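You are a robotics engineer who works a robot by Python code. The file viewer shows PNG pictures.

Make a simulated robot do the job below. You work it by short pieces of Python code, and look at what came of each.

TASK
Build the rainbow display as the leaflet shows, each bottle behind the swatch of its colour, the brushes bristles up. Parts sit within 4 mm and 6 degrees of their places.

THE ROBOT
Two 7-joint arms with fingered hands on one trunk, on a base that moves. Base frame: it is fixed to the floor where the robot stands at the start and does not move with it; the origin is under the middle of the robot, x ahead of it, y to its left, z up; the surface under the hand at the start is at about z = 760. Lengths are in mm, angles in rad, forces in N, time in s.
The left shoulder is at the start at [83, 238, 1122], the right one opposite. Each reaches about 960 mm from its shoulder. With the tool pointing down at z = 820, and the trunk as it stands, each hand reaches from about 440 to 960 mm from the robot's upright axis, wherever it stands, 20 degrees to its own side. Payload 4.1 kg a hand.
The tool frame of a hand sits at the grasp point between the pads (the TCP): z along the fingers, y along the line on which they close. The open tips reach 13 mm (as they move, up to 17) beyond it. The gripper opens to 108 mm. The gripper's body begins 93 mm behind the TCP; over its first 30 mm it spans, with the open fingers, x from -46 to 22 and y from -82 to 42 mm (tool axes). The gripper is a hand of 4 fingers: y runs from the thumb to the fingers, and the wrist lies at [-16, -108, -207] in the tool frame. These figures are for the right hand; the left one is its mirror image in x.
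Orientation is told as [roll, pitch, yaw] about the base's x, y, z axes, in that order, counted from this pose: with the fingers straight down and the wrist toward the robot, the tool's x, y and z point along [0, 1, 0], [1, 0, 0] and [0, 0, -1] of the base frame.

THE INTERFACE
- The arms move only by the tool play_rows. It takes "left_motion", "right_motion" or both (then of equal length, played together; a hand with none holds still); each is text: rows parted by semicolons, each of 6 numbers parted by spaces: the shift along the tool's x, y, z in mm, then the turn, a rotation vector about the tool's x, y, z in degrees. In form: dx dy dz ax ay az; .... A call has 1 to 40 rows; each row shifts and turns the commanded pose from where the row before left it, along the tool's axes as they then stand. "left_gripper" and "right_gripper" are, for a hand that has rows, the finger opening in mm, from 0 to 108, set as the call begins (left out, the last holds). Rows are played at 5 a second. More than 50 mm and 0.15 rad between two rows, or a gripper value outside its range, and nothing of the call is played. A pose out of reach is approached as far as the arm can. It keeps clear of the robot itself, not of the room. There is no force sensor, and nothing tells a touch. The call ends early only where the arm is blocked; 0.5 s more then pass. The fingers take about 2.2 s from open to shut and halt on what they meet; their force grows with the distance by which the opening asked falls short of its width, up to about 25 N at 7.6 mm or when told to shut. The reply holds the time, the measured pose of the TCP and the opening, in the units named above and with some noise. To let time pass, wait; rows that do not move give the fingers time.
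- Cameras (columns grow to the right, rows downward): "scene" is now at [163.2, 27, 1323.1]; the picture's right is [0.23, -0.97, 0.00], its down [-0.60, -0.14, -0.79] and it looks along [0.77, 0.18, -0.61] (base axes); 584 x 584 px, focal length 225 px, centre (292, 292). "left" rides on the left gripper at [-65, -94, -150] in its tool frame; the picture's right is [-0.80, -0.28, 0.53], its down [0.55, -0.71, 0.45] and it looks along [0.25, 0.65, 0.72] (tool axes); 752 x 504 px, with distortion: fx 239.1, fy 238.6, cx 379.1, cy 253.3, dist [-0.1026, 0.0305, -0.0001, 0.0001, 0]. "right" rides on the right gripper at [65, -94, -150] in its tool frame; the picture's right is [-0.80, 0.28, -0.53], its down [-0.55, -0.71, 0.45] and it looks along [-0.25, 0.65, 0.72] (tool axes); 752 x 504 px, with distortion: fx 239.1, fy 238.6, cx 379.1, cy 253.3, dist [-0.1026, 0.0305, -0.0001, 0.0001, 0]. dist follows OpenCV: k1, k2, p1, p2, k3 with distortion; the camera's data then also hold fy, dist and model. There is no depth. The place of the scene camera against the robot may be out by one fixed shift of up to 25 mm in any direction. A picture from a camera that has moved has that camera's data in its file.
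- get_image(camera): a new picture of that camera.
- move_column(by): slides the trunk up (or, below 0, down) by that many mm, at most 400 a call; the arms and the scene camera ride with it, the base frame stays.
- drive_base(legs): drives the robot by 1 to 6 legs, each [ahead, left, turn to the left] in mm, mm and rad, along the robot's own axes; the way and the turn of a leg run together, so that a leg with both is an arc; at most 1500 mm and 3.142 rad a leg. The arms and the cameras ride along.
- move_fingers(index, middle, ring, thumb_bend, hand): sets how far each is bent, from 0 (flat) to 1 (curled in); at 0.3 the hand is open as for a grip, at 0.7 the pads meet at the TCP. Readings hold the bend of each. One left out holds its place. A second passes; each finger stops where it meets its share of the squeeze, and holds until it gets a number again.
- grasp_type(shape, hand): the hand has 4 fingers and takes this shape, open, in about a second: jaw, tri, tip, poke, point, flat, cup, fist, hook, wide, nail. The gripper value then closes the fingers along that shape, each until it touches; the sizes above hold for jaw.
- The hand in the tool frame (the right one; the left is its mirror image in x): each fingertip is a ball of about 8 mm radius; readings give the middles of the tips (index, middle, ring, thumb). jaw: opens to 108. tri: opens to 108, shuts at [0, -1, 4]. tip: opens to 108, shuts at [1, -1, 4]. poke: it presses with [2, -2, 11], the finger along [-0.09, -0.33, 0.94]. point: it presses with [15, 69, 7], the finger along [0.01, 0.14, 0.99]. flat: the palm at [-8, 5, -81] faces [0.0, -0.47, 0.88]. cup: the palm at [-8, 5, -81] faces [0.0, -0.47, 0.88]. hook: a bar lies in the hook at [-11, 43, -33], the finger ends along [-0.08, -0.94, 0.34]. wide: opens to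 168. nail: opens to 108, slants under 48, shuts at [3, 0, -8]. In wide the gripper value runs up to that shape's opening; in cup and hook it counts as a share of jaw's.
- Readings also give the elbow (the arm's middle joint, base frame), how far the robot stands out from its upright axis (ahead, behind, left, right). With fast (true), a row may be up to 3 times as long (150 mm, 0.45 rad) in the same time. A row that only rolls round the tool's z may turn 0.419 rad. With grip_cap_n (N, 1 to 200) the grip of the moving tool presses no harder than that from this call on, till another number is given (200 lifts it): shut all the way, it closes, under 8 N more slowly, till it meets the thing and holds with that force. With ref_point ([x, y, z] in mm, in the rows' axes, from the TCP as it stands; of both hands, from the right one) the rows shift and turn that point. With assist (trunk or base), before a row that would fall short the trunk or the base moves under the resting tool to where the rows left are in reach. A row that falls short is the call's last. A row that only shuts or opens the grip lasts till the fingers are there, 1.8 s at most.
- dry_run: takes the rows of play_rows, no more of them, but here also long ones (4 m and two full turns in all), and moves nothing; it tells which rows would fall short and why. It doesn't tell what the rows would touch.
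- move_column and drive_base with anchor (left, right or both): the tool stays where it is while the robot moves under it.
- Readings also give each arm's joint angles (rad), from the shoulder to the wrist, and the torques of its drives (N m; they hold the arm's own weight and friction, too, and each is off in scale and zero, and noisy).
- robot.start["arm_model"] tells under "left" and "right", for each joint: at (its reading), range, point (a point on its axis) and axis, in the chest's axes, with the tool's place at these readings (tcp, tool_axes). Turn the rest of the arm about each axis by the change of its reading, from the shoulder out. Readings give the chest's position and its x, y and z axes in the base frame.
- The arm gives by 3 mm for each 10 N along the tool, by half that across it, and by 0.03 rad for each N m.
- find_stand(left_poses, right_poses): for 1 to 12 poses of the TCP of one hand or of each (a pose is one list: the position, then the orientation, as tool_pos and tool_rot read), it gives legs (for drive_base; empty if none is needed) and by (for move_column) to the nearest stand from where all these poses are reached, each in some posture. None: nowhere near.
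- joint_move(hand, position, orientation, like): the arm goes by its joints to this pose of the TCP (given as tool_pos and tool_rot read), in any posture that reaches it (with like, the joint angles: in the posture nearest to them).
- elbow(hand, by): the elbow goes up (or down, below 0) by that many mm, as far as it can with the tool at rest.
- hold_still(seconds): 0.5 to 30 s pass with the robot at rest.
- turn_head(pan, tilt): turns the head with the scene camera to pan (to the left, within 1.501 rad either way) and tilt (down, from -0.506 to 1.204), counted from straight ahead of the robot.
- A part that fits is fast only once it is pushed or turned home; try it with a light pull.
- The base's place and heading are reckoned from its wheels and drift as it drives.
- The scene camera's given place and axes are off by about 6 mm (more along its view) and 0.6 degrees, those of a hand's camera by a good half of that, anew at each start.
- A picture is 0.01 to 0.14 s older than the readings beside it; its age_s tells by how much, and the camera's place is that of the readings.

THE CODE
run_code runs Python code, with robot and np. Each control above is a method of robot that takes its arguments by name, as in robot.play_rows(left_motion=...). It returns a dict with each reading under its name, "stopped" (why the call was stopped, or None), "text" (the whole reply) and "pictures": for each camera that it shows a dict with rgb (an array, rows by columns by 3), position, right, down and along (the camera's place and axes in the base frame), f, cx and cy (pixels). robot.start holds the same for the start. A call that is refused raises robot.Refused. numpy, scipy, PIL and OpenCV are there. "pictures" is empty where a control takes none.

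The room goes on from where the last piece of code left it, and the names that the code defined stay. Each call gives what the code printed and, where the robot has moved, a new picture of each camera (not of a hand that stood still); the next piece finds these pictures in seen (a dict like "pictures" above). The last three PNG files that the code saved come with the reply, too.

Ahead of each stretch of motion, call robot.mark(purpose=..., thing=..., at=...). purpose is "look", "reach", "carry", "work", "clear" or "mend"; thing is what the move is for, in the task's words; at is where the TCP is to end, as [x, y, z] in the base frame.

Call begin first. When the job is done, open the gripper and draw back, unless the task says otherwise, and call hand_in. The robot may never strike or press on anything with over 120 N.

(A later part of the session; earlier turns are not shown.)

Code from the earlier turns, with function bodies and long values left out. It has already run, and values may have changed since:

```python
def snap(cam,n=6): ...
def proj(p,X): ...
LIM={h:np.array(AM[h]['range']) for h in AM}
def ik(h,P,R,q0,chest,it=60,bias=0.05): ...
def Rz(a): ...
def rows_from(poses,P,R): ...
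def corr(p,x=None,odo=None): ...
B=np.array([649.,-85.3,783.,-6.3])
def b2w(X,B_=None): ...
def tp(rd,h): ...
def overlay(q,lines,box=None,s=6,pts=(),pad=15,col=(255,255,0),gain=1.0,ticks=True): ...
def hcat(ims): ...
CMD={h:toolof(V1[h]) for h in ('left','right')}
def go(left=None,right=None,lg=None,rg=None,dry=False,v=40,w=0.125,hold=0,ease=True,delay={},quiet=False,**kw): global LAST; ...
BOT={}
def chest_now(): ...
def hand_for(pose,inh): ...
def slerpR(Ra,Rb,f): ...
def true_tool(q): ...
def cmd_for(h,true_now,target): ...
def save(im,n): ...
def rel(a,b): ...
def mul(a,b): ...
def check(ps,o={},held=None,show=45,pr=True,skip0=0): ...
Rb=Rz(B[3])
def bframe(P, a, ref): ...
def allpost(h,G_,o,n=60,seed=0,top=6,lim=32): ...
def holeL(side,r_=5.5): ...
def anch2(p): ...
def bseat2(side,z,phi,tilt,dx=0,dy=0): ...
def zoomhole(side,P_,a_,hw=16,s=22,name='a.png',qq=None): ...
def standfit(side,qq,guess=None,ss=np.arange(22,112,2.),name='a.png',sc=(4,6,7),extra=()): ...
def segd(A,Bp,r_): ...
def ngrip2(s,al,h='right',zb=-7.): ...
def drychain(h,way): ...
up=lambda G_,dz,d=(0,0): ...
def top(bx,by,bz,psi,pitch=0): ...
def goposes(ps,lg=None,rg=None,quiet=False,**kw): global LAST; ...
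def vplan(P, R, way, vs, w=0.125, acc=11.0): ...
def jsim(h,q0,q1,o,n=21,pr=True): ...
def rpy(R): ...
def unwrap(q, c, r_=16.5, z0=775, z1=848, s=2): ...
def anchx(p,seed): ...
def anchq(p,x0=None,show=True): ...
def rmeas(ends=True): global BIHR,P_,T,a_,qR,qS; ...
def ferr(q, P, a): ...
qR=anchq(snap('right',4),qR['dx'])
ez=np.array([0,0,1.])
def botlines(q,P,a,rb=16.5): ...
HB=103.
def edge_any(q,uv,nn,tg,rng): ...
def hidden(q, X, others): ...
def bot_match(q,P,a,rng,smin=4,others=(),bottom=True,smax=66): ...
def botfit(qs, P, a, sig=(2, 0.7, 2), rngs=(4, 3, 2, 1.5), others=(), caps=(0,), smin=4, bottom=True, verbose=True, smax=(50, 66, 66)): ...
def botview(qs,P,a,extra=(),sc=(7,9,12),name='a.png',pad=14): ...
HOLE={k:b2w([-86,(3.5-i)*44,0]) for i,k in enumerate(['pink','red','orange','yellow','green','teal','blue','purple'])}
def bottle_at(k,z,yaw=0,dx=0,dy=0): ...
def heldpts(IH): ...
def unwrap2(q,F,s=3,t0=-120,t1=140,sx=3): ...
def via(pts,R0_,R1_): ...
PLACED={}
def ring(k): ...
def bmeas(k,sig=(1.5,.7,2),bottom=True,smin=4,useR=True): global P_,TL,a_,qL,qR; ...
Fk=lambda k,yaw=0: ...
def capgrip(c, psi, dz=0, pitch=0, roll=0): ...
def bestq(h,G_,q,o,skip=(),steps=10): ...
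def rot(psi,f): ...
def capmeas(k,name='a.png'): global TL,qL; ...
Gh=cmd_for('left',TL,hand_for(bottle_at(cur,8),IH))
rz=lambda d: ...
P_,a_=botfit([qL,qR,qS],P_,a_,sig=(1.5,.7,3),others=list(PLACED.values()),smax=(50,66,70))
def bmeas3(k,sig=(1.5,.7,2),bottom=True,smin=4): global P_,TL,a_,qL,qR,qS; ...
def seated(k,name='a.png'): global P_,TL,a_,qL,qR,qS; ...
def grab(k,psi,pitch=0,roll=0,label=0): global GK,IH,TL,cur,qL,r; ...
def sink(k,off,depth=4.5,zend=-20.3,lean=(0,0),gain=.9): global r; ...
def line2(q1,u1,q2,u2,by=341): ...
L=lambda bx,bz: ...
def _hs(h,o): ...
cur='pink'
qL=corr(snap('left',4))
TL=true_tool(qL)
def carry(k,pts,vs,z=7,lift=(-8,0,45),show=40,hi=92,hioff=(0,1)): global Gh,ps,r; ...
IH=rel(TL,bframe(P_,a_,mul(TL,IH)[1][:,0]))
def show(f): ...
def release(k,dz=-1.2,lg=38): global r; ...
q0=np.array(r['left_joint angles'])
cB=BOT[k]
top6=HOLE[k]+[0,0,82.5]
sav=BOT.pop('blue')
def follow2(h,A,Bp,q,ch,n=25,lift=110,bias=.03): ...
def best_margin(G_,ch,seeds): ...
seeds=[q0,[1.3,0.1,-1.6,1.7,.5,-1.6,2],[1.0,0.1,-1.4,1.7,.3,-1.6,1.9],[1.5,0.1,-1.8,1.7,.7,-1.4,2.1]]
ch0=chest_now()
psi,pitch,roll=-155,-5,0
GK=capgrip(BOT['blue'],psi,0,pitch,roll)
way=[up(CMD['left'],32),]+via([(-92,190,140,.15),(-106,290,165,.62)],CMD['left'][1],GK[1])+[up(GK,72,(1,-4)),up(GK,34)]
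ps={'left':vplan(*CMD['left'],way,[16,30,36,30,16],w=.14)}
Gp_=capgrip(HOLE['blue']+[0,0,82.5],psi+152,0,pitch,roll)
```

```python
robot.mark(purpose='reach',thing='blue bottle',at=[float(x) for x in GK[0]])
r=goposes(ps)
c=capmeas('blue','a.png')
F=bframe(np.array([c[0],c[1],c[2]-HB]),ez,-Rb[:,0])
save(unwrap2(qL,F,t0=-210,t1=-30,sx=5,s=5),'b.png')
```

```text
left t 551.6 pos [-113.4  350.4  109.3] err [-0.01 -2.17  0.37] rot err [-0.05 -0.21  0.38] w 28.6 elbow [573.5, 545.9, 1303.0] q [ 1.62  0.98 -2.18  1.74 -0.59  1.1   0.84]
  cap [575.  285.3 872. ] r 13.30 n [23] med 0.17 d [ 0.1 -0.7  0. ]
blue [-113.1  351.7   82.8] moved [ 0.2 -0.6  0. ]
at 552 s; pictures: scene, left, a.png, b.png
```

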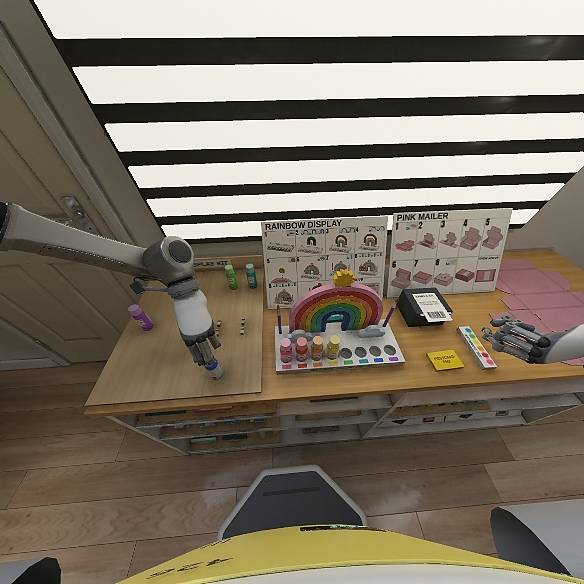

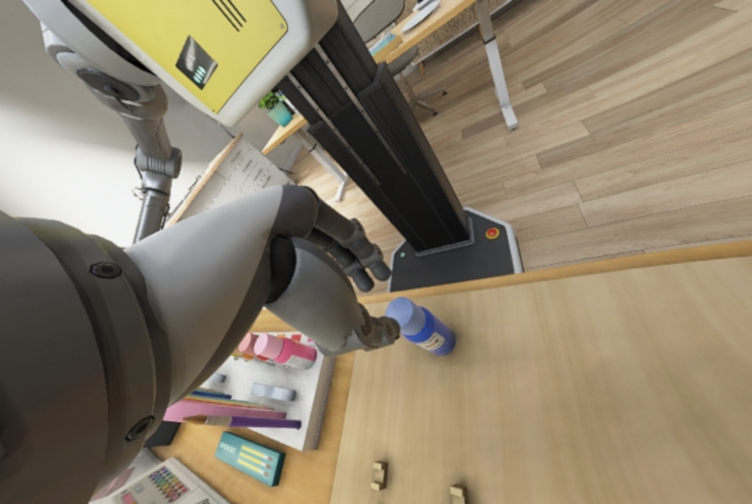

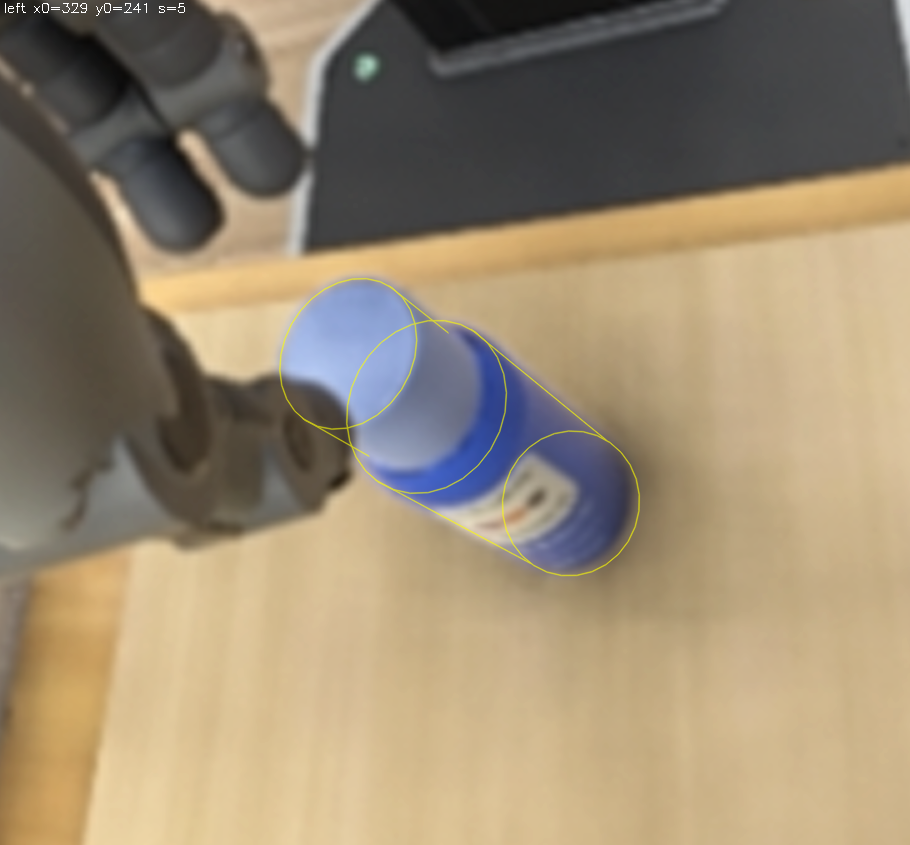

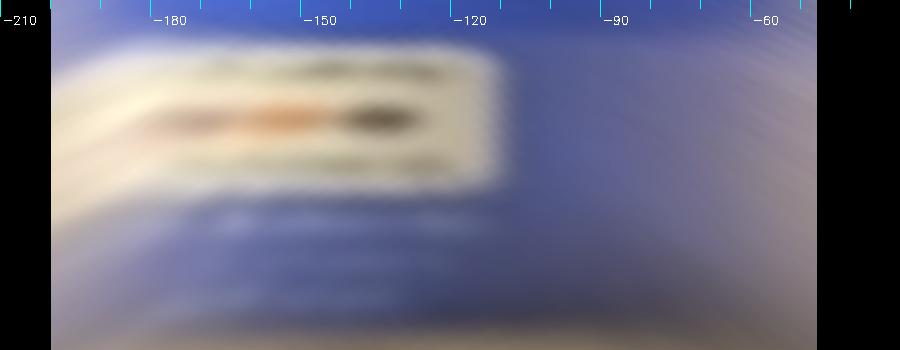

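```python
def grab(k,psi,pitch=0,roll=0,label=0,lg=None):
    global r,qL,TL,IH,cur,GK
    cur=k; c=capmeas(k,'b.png'); assert np.linalg.norm(c-BOT[k])<5; BOT[k]=c
    GK=capgrip(c,psi,0,pitch,roll); WL=cmd_for('left',TL,GK)
    r=go(left=[up(WL,19),WL],v=9,quiet=True,lg=lg)
    qL=corr(snap('left',3)); TL=true_tool(qL); d=(BOT[k]-[0,0,11.5]-TL[0])@TL[1]; print('cap in hand',d.round(1))
    assert np.abs(d-[.3,-.5,3.6]).max()<3.2
    r=go(left=[],lg=0,hold=4,quiet=True); print(np.array(r['left_fingertips']).round(1).tolist(),'z',tp(r,'left')[0][2],r['left_elbow'],np.round(r['left_joint angles'],2))
    qL=corr(snap('left',4)); TL=true_tool(qL); BOT.pop(k)
    X=TL[0]+TL[1]@np.array([.3,-.5,3.6]); P0=np.array([X[0],X[1],c[2]-HB])
    P1,a1=botfit([qL],P0,ez,sig=(1,.3,1.),bottom=False,others=list(BOT.values())); botview([qL],P1,a1,sc=(6,))
    IH=rel(TL,bframe(P1,a1,Rz(label)@-Rb[:,0]))
grab('blue',psi,pitch,roll,-153,lg=37)
```

```text
cap [575.  285.3 872. ] r 13.30 n [22] med 0.13 d [ 0.2 -0.7  0. ]
blue [-113.1  351.7   82.9] moved [ 0.2 -0.7  0. ]
cap in hand [ 0.8 -0.9  3. ]
[[-9.6, 17.3, 4.8], [9.7, 16.8, 3.6], [26.6, -6.6, -69.5], [1.5, -17.8, 3.3]] z 863.3 [580.3, 536.0, 1278.2] [ 1.56  0.94 -2.18  1.68 -0.61  1.07  0.8 ]
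  n [52] med 0.12 bottom [-114.2  352.9  -20.2] axis [-0.004, 0.001, 1.0] dr 0.07 d [ 0.8 -1.  -0. ]
at 555 s; pictures: scene, left, b.png, a.png
```

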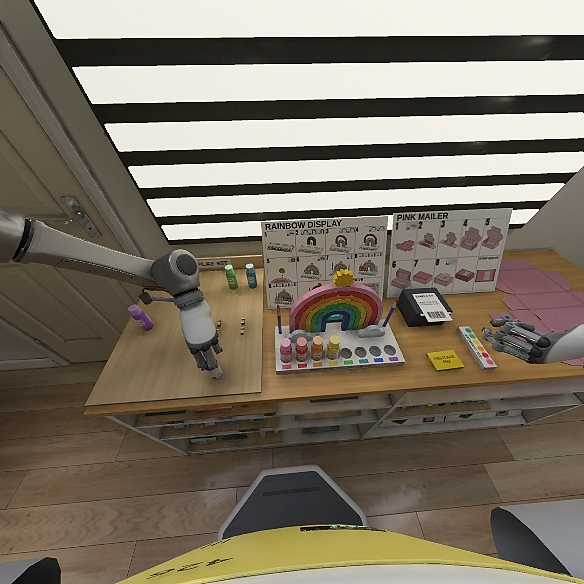

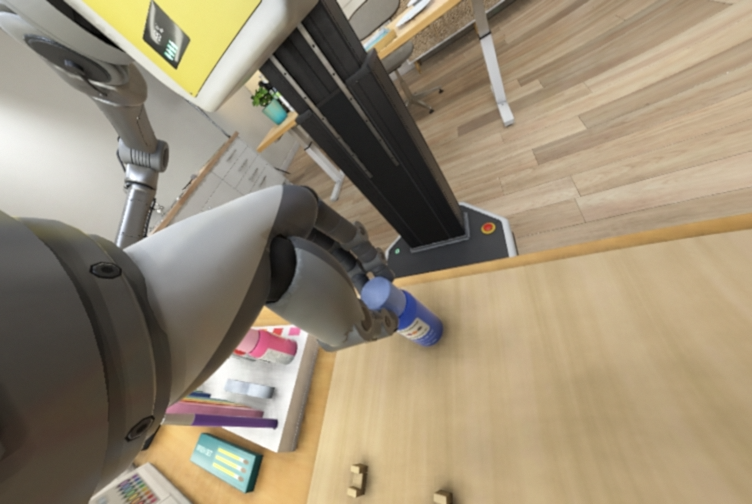

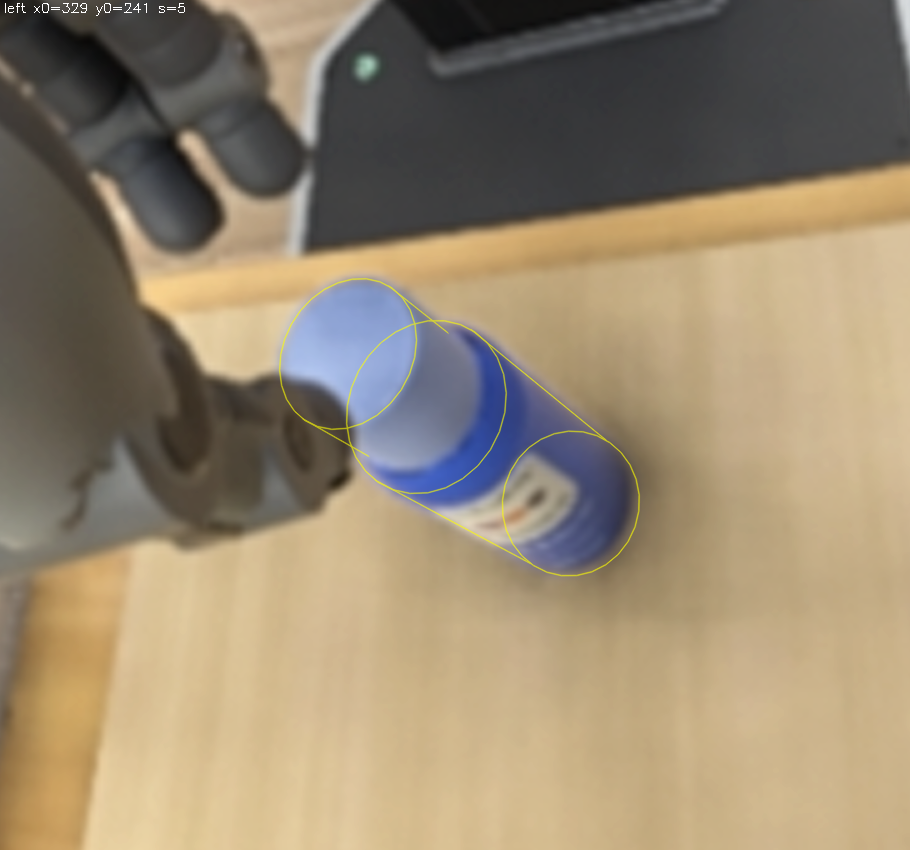

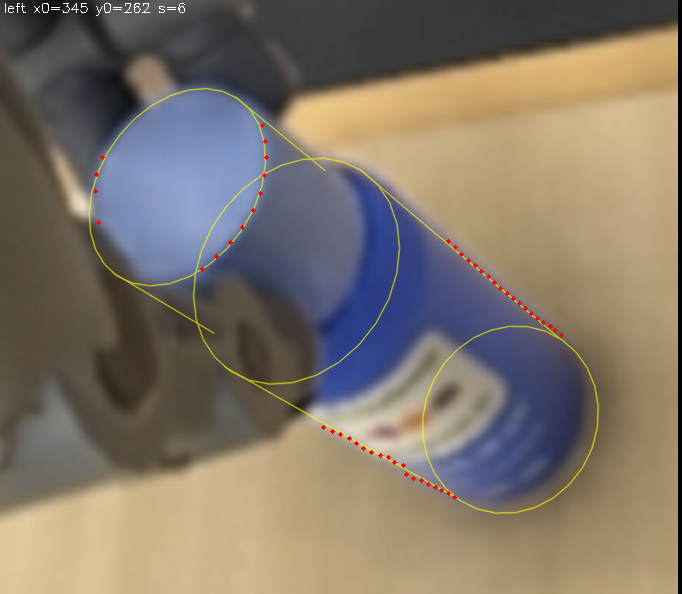

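```python
X=TL[0]+TL[1]@np.array([.3,-.5,3.6]); IH=rel(TL,bframe([X[0],X[1],769.3],ez,Rz(-153)@-Rb[:,0]))
b,ok=carry('blue',[(-104,300,175,.12),(-92,195,208,.4),(-92,60,208,.72),(-90,-50,200,.95)],[22,34,38,38,34,28,26,12],z=7,lift=(0,-2,40),hi=80,hioff=(-1,3),show=60)
print(b['hands'])
```

```text
33 clear: {'left-rainbow': (24, 30, 7), 'left-sun': (29, 24, 7), 'left-cloudtopR': (51, 32, 5), 'left-brushR': (51, 32, 2), 'held-yellow': (28, 23, 6), 'held-red': (31, 17, 7), 'held-orange': (31, 20, 7), 'held-pink': (31, 15, 7), 'held-table': (26, 32, 7), 'held-base': (6, 32, 7), 'held-cloudR': (29, 30, 4), 'held-cloudtopR': (29, 29, 4)} {'left': (0.21, 'j', 2, 'row', 32)} {'left': [2.1, -0.19, -2.04, 1.72, 1.11, -1.07, 2.56]}
every row is in reach
(90, 32, 2402)
at 555 s; pictures: scene
```

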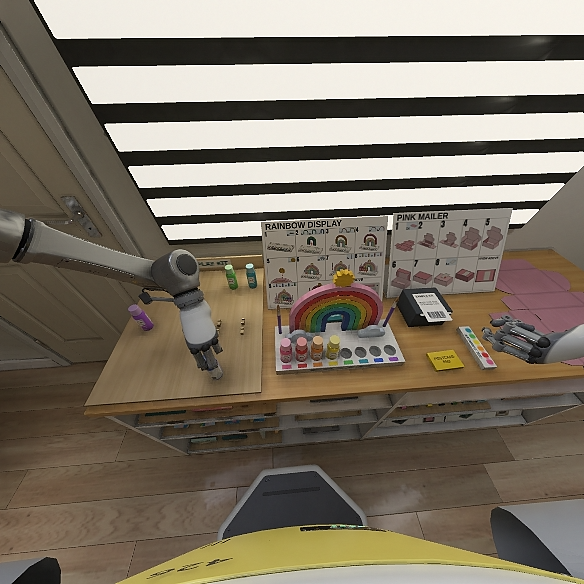

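```python
robot.mark(purpose='carry',thing='blue bottle',at=[float(x) for x in Gh[0]+[0,0,-27]])
r=goposes(ps); qL['dx']=None; bmeas3('blue')
```

```text
left t 562.3 pos [ -82.9 -109.   100.9] err [ 1.72 -1.78  0.31] rot err [0.05 0.27 0.1 ] w 17.7 elbow [553.3, 149.2, 1229.1] q [ 1.71 -0.1  -1.8   1.7   0.88 -1.46  2.31]
left ['s1', 's4', 'b5', 's5', 's6', 'b7', 's7'] rms 0.06 shift [ 0.4  0.5 -0.3] [-1.9 -1.5 -1.4]
  carried [3.6 0.5 6.6]
  n [81, 66] med 0.37 bottom [ -78.1 -107.8    6.8] axis [-0.036, -0.031, 0.999] dr 0.13 d [-0.7  1.5  0.1]
  off [7.9 2.2 6.8]
at 562 s; pictures: scene, left, a.png
```

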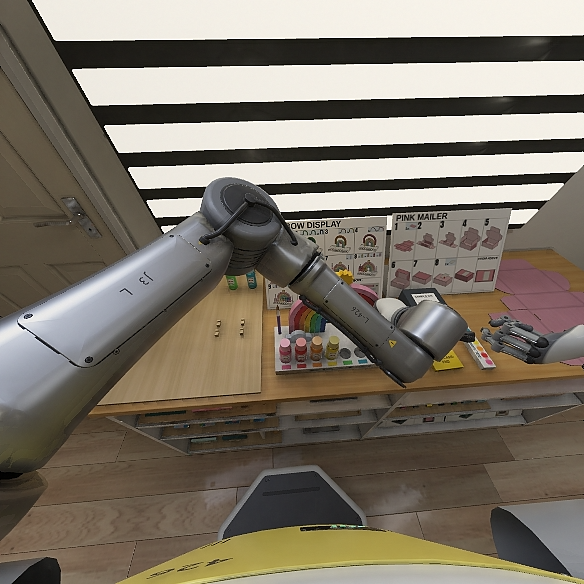

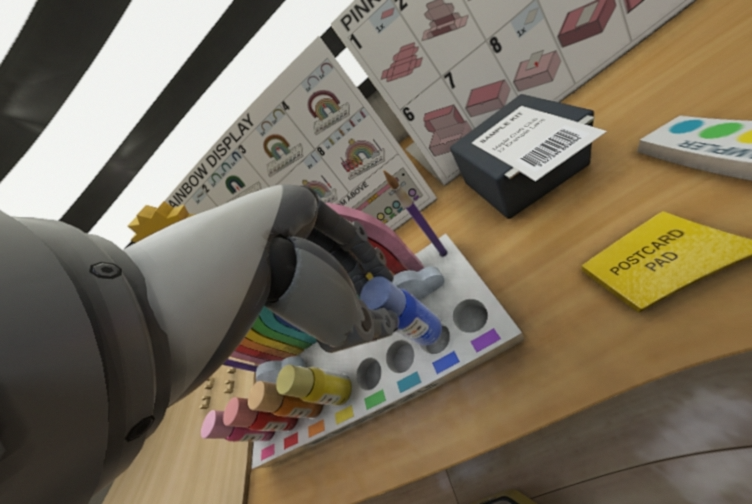

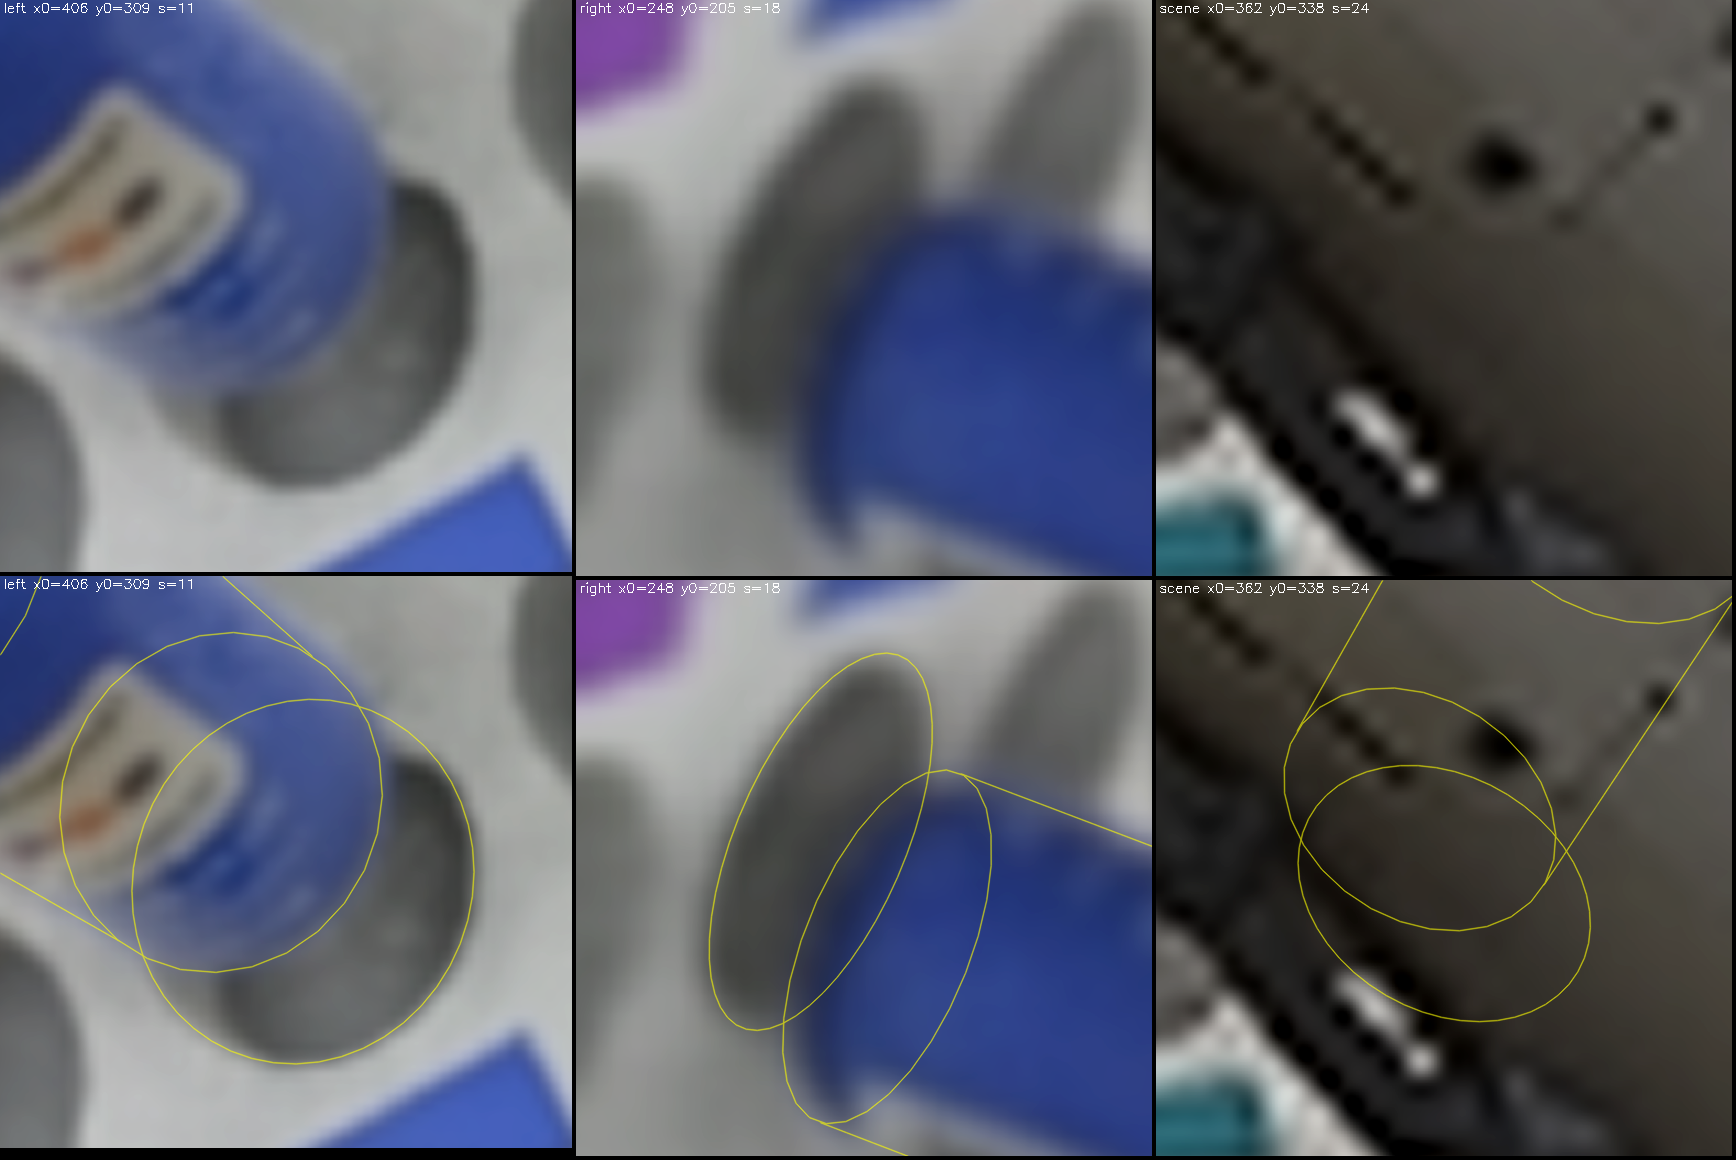

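```python
qR2=anchq(snap('right',6),qR.get('dx')); print((qR2['position']-qR['position']).round(2))
for qq in ([qL,qR],[qL,qR2]):
    P2,a2=botfit(qq,P_,a_,sig=(1.5,.7,2),others=list(PLACED.values()),bottom=True,smin=4); print('  off',(Rb.T@(P2-HOLE['blue'])).round(1))
save(hcat([overlay(q,botlines(q,P2,a2)+ring('blue'),s=s,pad=8,gain=1.2) for q,s in ((qL,7),(qR2,8))]),'a.png')
```

```text
right only ['b7']
[ 0.31 -1.48  0.31]
  n [81, 66] med 0.34 bottom [ -78.1 -107.6    6.9] axis [-0.037, -0.033, 0.999] dr 0.20 d [0. 0. 0.]
  off [7.9 2.4 6.9]
  n [80, 67] med 0.25 bottom [ -78.7 -107.5    7.2] axis [-0.035, -0.036, 0.999] dr 0.10 d [0.4 0.1 0.4]
  off [7.3 2.5 7.2]
at 562 s; pictures: a.png
```

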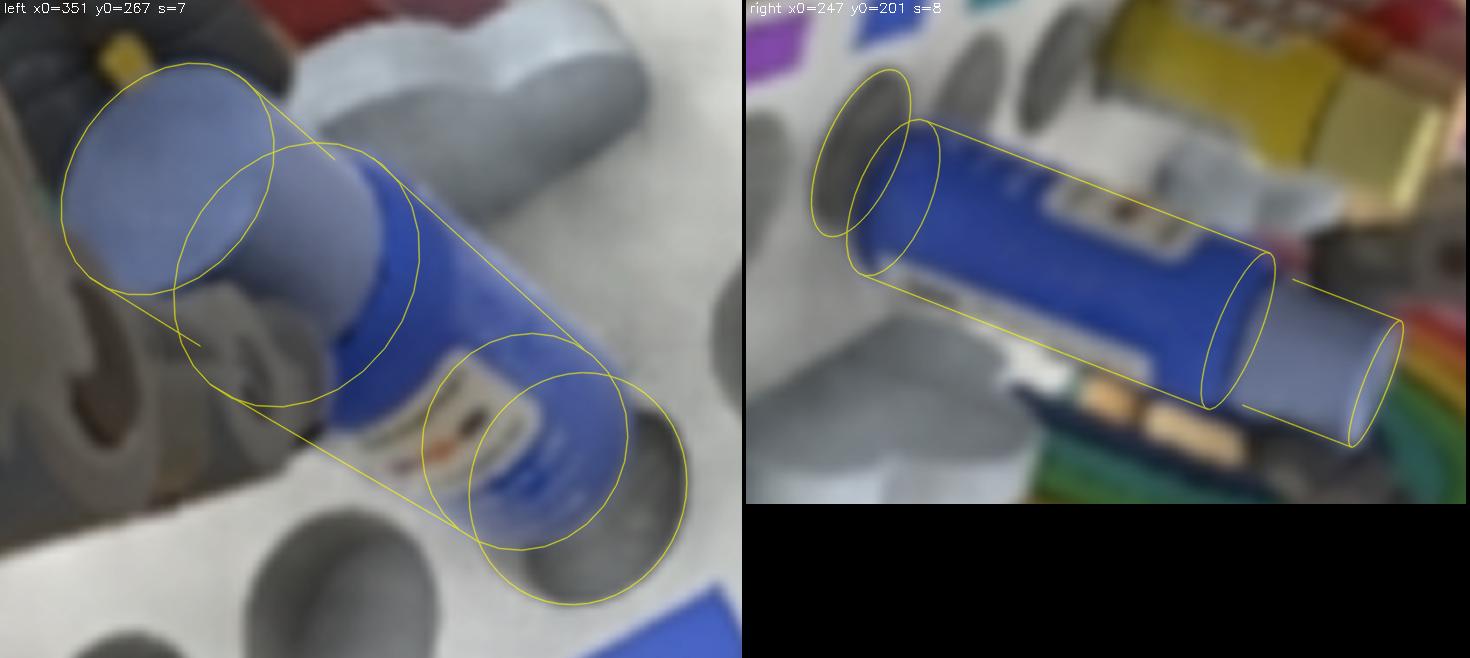

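```python
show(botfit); 
P2,a2=botfit([qL,qR],P_,a_,sig=(1.5,.7,2),others=list(PLACED.values()),bottom=True,smin=4); botview([qL,qR],P2,a2,sc=(9,9))
c=proj(qL,HOLE['blue']+[0,0,30]).round().astype(int)
save(overlay(qL,[ring('blue')[0][:1]],box=(c[0]-45,c[1]-40,c[0]+40,c[1]+45),s=11,gain=1.3),'b.png')
```

```text
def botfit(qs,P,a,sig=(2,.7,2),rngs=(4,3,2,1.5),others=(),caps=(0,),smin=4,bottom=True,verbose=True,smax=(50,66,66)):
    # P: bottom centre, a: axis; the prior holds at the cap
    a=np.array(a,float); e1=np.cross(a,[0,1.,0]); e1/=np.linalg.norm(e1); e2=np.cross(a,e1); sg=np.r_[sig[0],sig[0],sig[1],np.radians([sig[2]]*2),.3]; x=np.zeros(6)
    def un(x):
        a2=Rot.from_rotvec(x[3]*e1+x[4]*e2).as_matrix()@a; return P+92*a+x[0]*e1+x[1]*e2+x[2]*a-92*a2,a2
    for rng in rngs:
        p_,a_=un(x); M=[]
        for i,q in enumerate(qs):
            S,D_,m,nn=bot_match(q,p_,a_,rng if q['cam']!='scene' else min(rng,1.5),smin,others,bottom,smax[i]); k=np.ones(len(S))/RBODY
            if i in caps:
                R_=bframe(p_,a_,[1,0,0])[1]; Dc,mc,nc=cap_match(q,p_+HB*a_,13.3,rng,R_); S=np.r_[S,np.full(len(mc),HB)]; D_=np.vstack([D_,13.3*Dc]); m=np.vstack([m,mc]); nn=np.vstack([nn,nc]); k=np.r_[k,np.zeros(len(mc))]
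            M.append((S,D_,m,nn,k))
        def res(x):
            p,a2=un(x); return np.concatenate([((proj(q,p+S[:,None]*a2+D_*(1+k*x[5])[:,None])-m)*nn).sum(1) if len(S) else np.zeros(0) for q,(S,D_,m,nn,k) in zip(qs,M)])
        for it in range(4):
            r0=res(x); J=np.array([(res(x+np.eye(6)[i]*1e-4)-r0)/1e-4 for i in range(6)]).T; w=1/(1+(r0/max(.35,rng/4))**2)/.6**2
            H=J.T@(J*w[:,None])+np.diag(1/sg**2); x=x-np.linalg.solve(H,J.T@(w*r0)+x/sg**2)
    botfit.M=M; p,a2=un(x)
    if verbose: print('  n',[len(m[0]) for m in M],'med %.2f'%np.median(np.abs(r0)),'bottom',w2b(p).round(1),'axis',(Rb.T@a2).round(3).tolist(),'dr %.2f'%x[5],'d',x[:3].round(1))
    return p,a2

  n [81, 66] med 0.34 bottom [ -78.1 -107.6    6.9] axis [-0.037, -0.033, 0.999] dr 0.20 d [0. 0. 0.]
at 562 s; pictures: a.png, b.png
```

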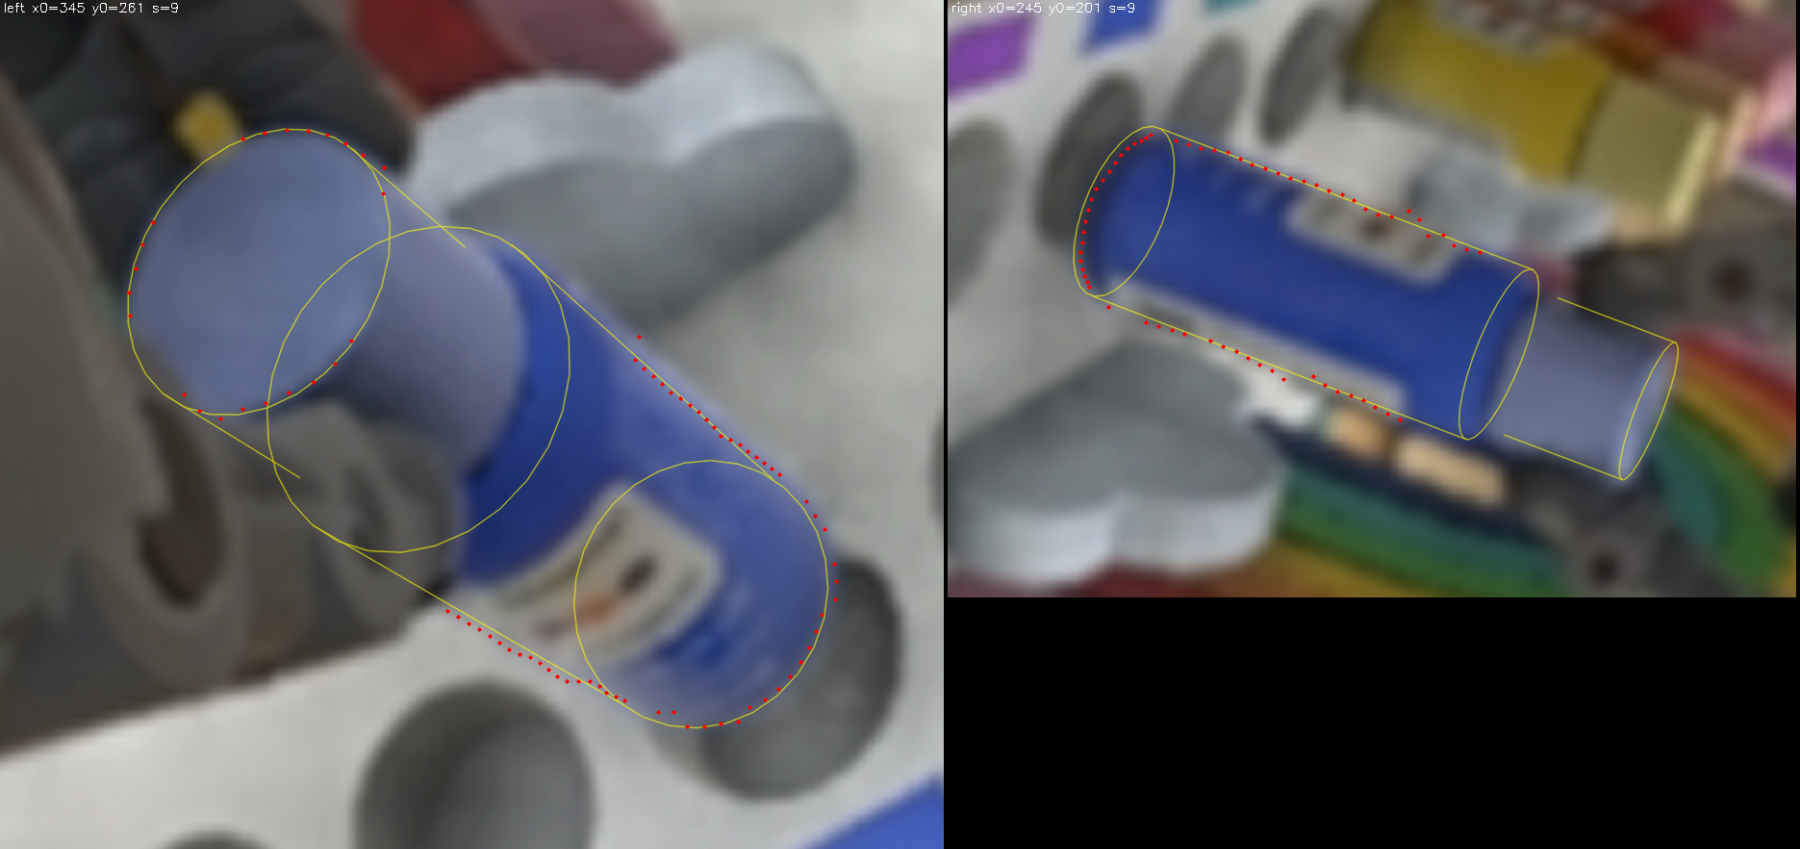

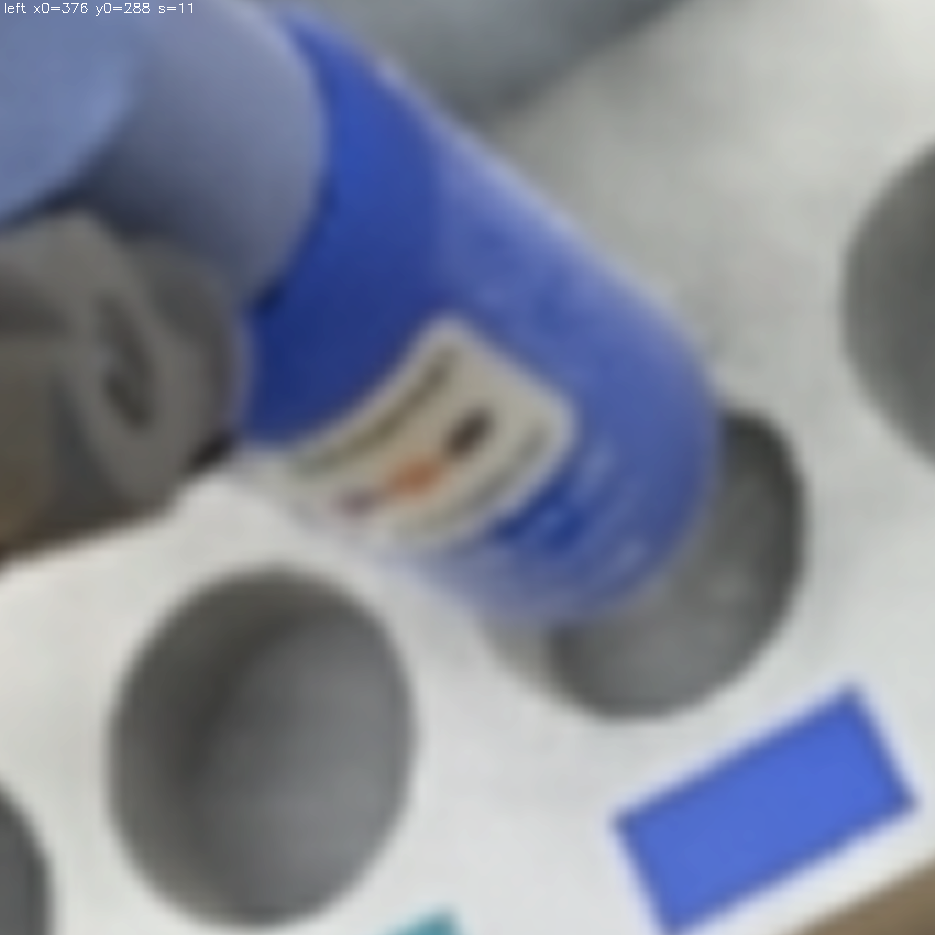

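```python
def fixup(k,P,a,z=3.2):
    global IH,r
    F=mul(TL,IH); IH=rel(TL,bframe(P,a,F[1][:,0])); W=cmd_for('left',TL,hand_for(bottle_at(k,z),IH))
    r=go(left=[W],v=5,w=.03); 
fixup('blue',(P_+P2)/2,(a_+a2)/np.linalg.norm(a_+a2)); bmeas3('blue')
```

```text
left t 563.6 pos [ 548.  -175.7  885.3] err [ 2.49 -2.93 -0.93] rot err [-0.07 -0.07  0.29] w 17.7 elbow [557.6, 164.0, 1208.1] q [ 1.64 -0.08 -1.75  1.71  0.83 -1.49  2.28]
left ['s5', 's6', 'b7', 's7'] rms 0.05 shift [-0.5 -1.3 -0.5] [-0.9 -0.6 -3.5]
  carried [ 0.9 -0.9  2.5]
  n [84, 68] med 0.44 bottom [ -86.8 -111.9   -1. ] axis [0.034, 0.016, 0.999] dr 0.16 d [-2.  -0.2 -3.6]
  off [-0.8 -1.9 -1. ]
at 564 s; pictures: scene, left, a.png
```

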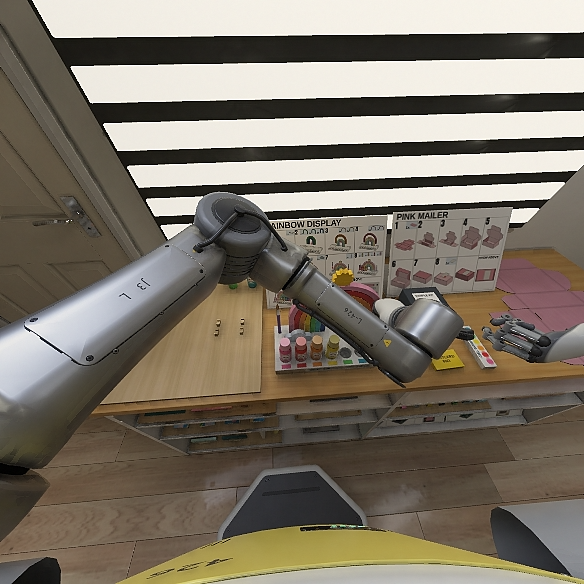

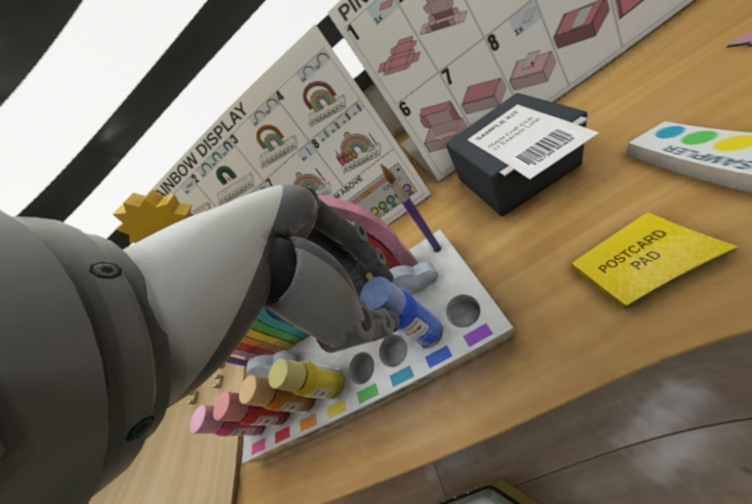

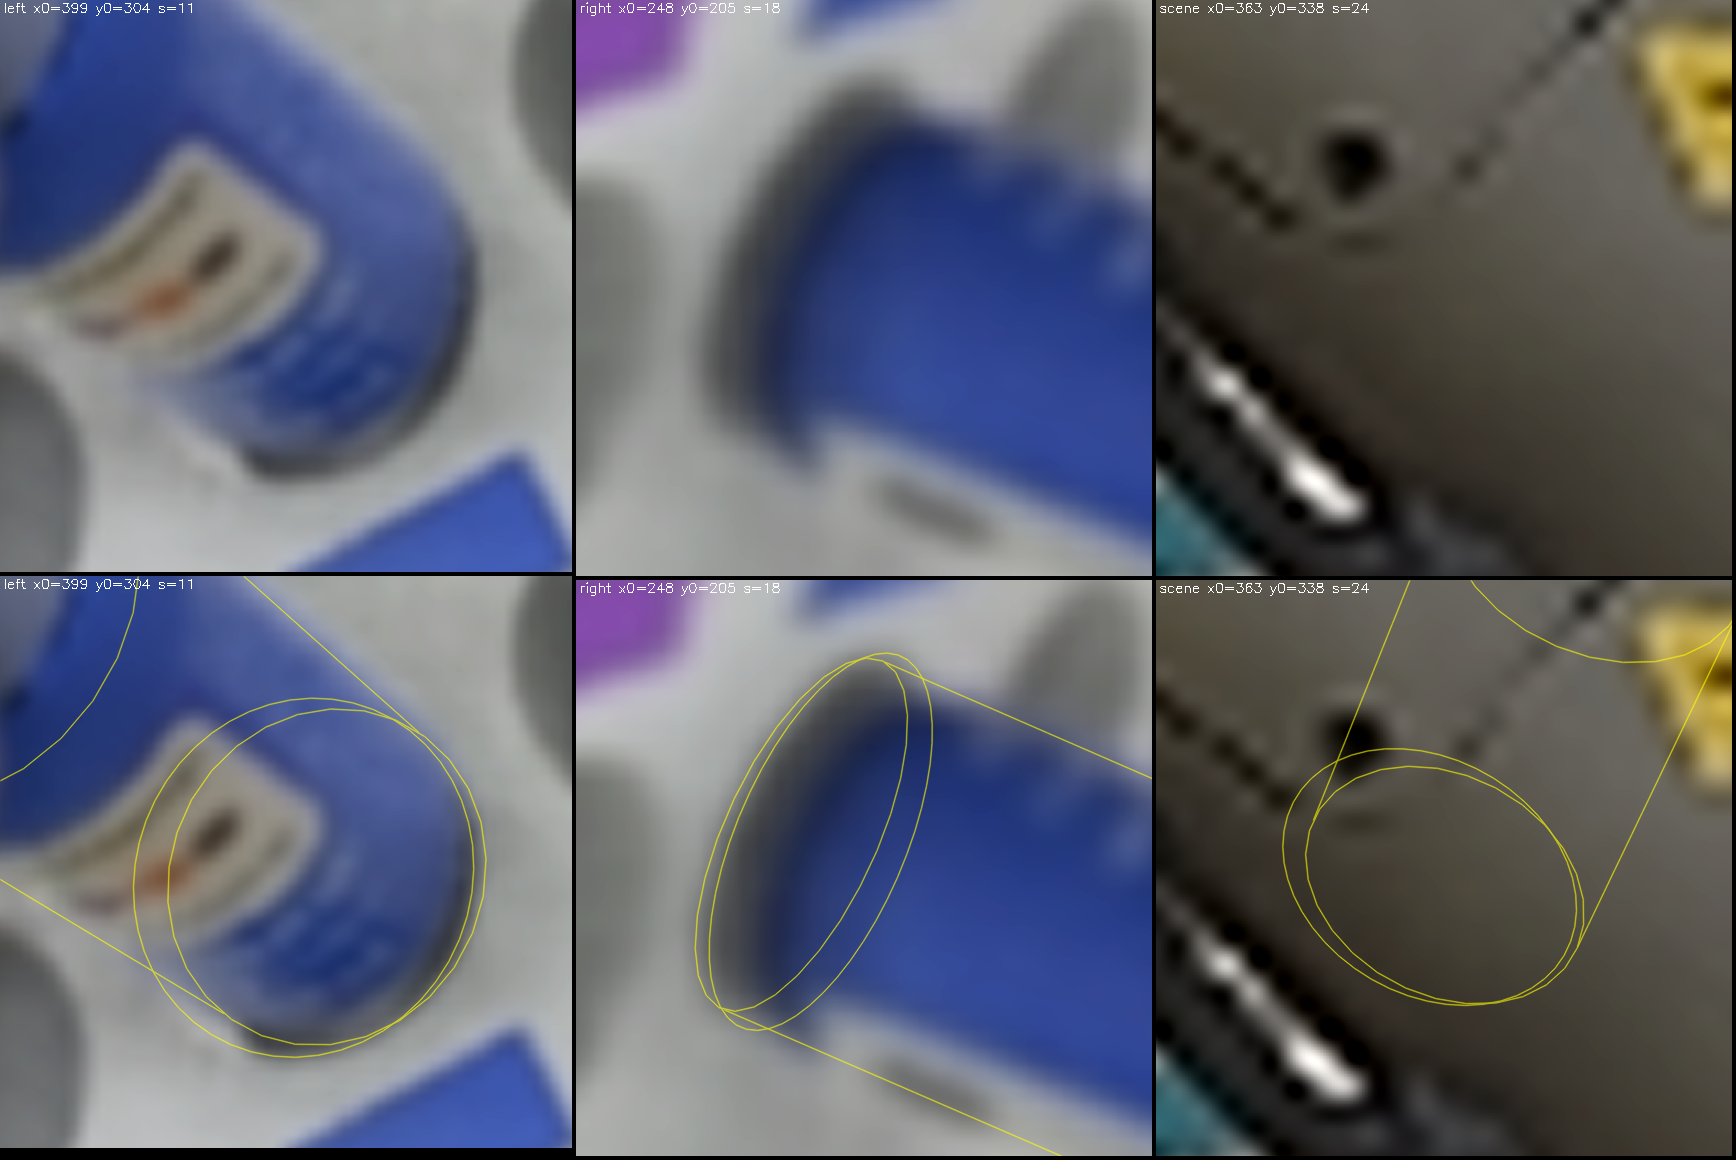

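```python
F=mul(TL,IH)
P_,a_=botfit([qL,qR],F[0],F[1][:,2],sig=(1.2,.3,1.),others=list(PLACED.values()),bottom=False,smin=12); print('  off',(Rb.T@(P_-HOLE['blue'])).round(1)); botview([qL,qR],P_,a_,sc=(9,9))
print(np.array(r['left_joint torques']),np.array(r['left_fingertips']))
```

```text
n [52, 42] med 0.28 bottom [ -84.2 -110.3    2.4] axis [-0.015, -0.007, 1.0] dr 0.15 d [-0.1  0.  -0.2]
  off [ 1.8 -0.3  2.4]
[18.73  6.85 10.11 -0.15 -1.49 -0.5   0.07] [[ -8.6  18.1   3.4]
 [ 10.   16.1   4.1]
 [ 27.4  -3.7 -71.7]
 [  1.5 -17.8   3.3]]
at 564 s; pictures: a.png
```

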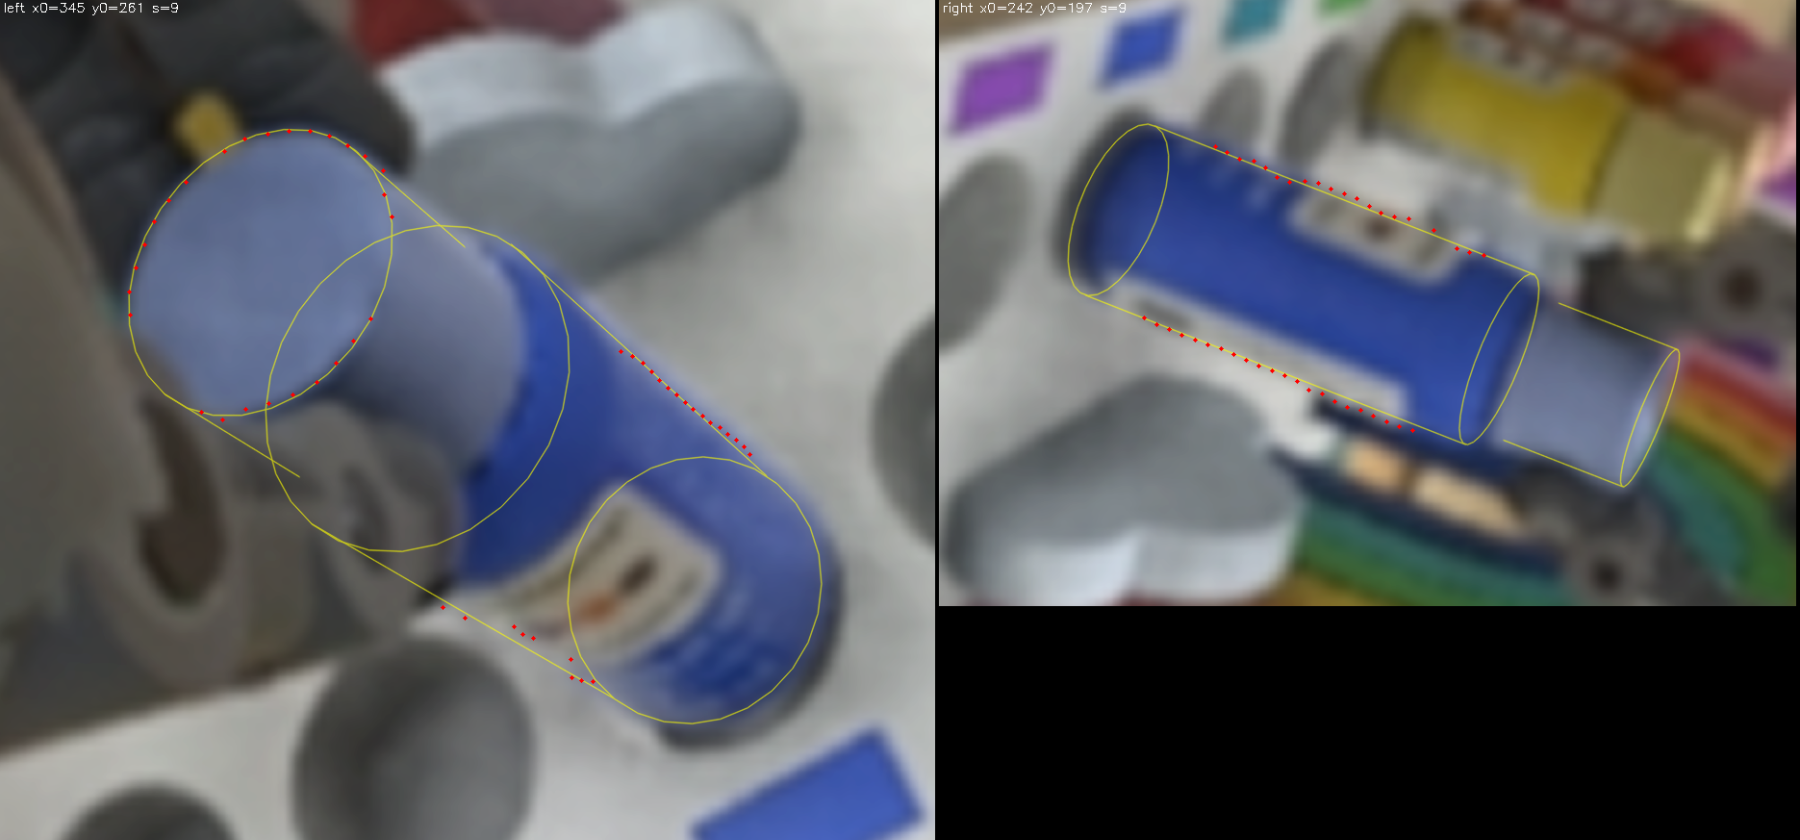

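```python
ok=sink('blue',np.array([1.35,-.7,2.5])); print(ok, r['left_width'], np.array(r['left_fingertips']).round(1).tolist())
```

```text
first: asked -7.0 dz -5.8 dtorque [ 0.1 -1.4 -0.6  0.1  0.2  0.  -0.1] tips [[0.0, 0.0, 0.0], [-0.6, -0.6, -0.5], [0.0, 0.0, 0.0]]
down: dz -23.0 z 862.3 dtorque [-0.2 -2.  -0.5  0.9  0.2  0.2 -0.1] tips [[-0.2, -1.3, -0.1], [-0.6, -0.6, -0.5], [0.0, 0.0, 0.0]]
True 17.4 [[-8.8, 16.8, 3.3], [9.4, 15.5, 3.6], [27.4, -3.7, -71.7], [1.5, -17.8, 3.3]]
at 567 s; pictures: scene, left
```

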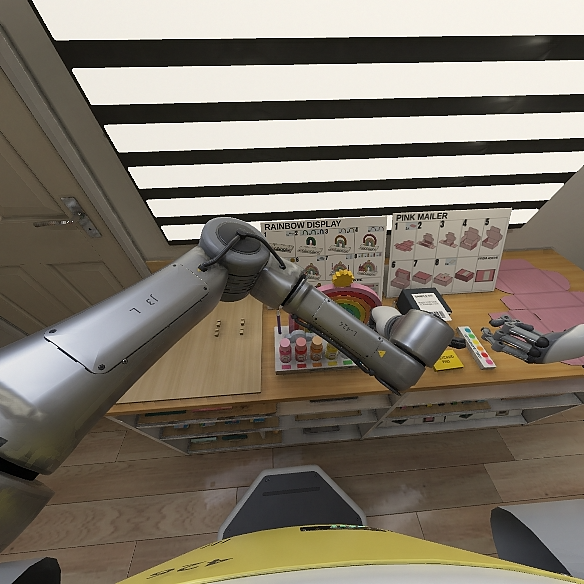

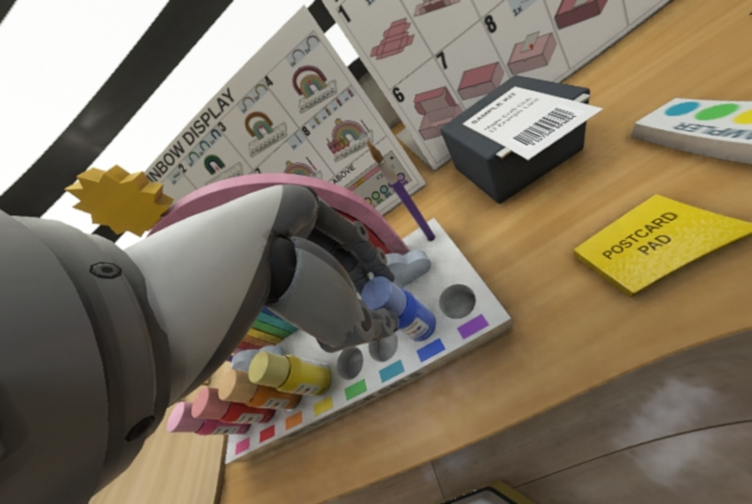

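```python
release('blue',-0.3,34); print(r['left_width']); seated('blue')
```

```text
32.5
cap in hand [-1.5  1.6  1.9]
at 568 s; pictures: scene, left, a.png
```

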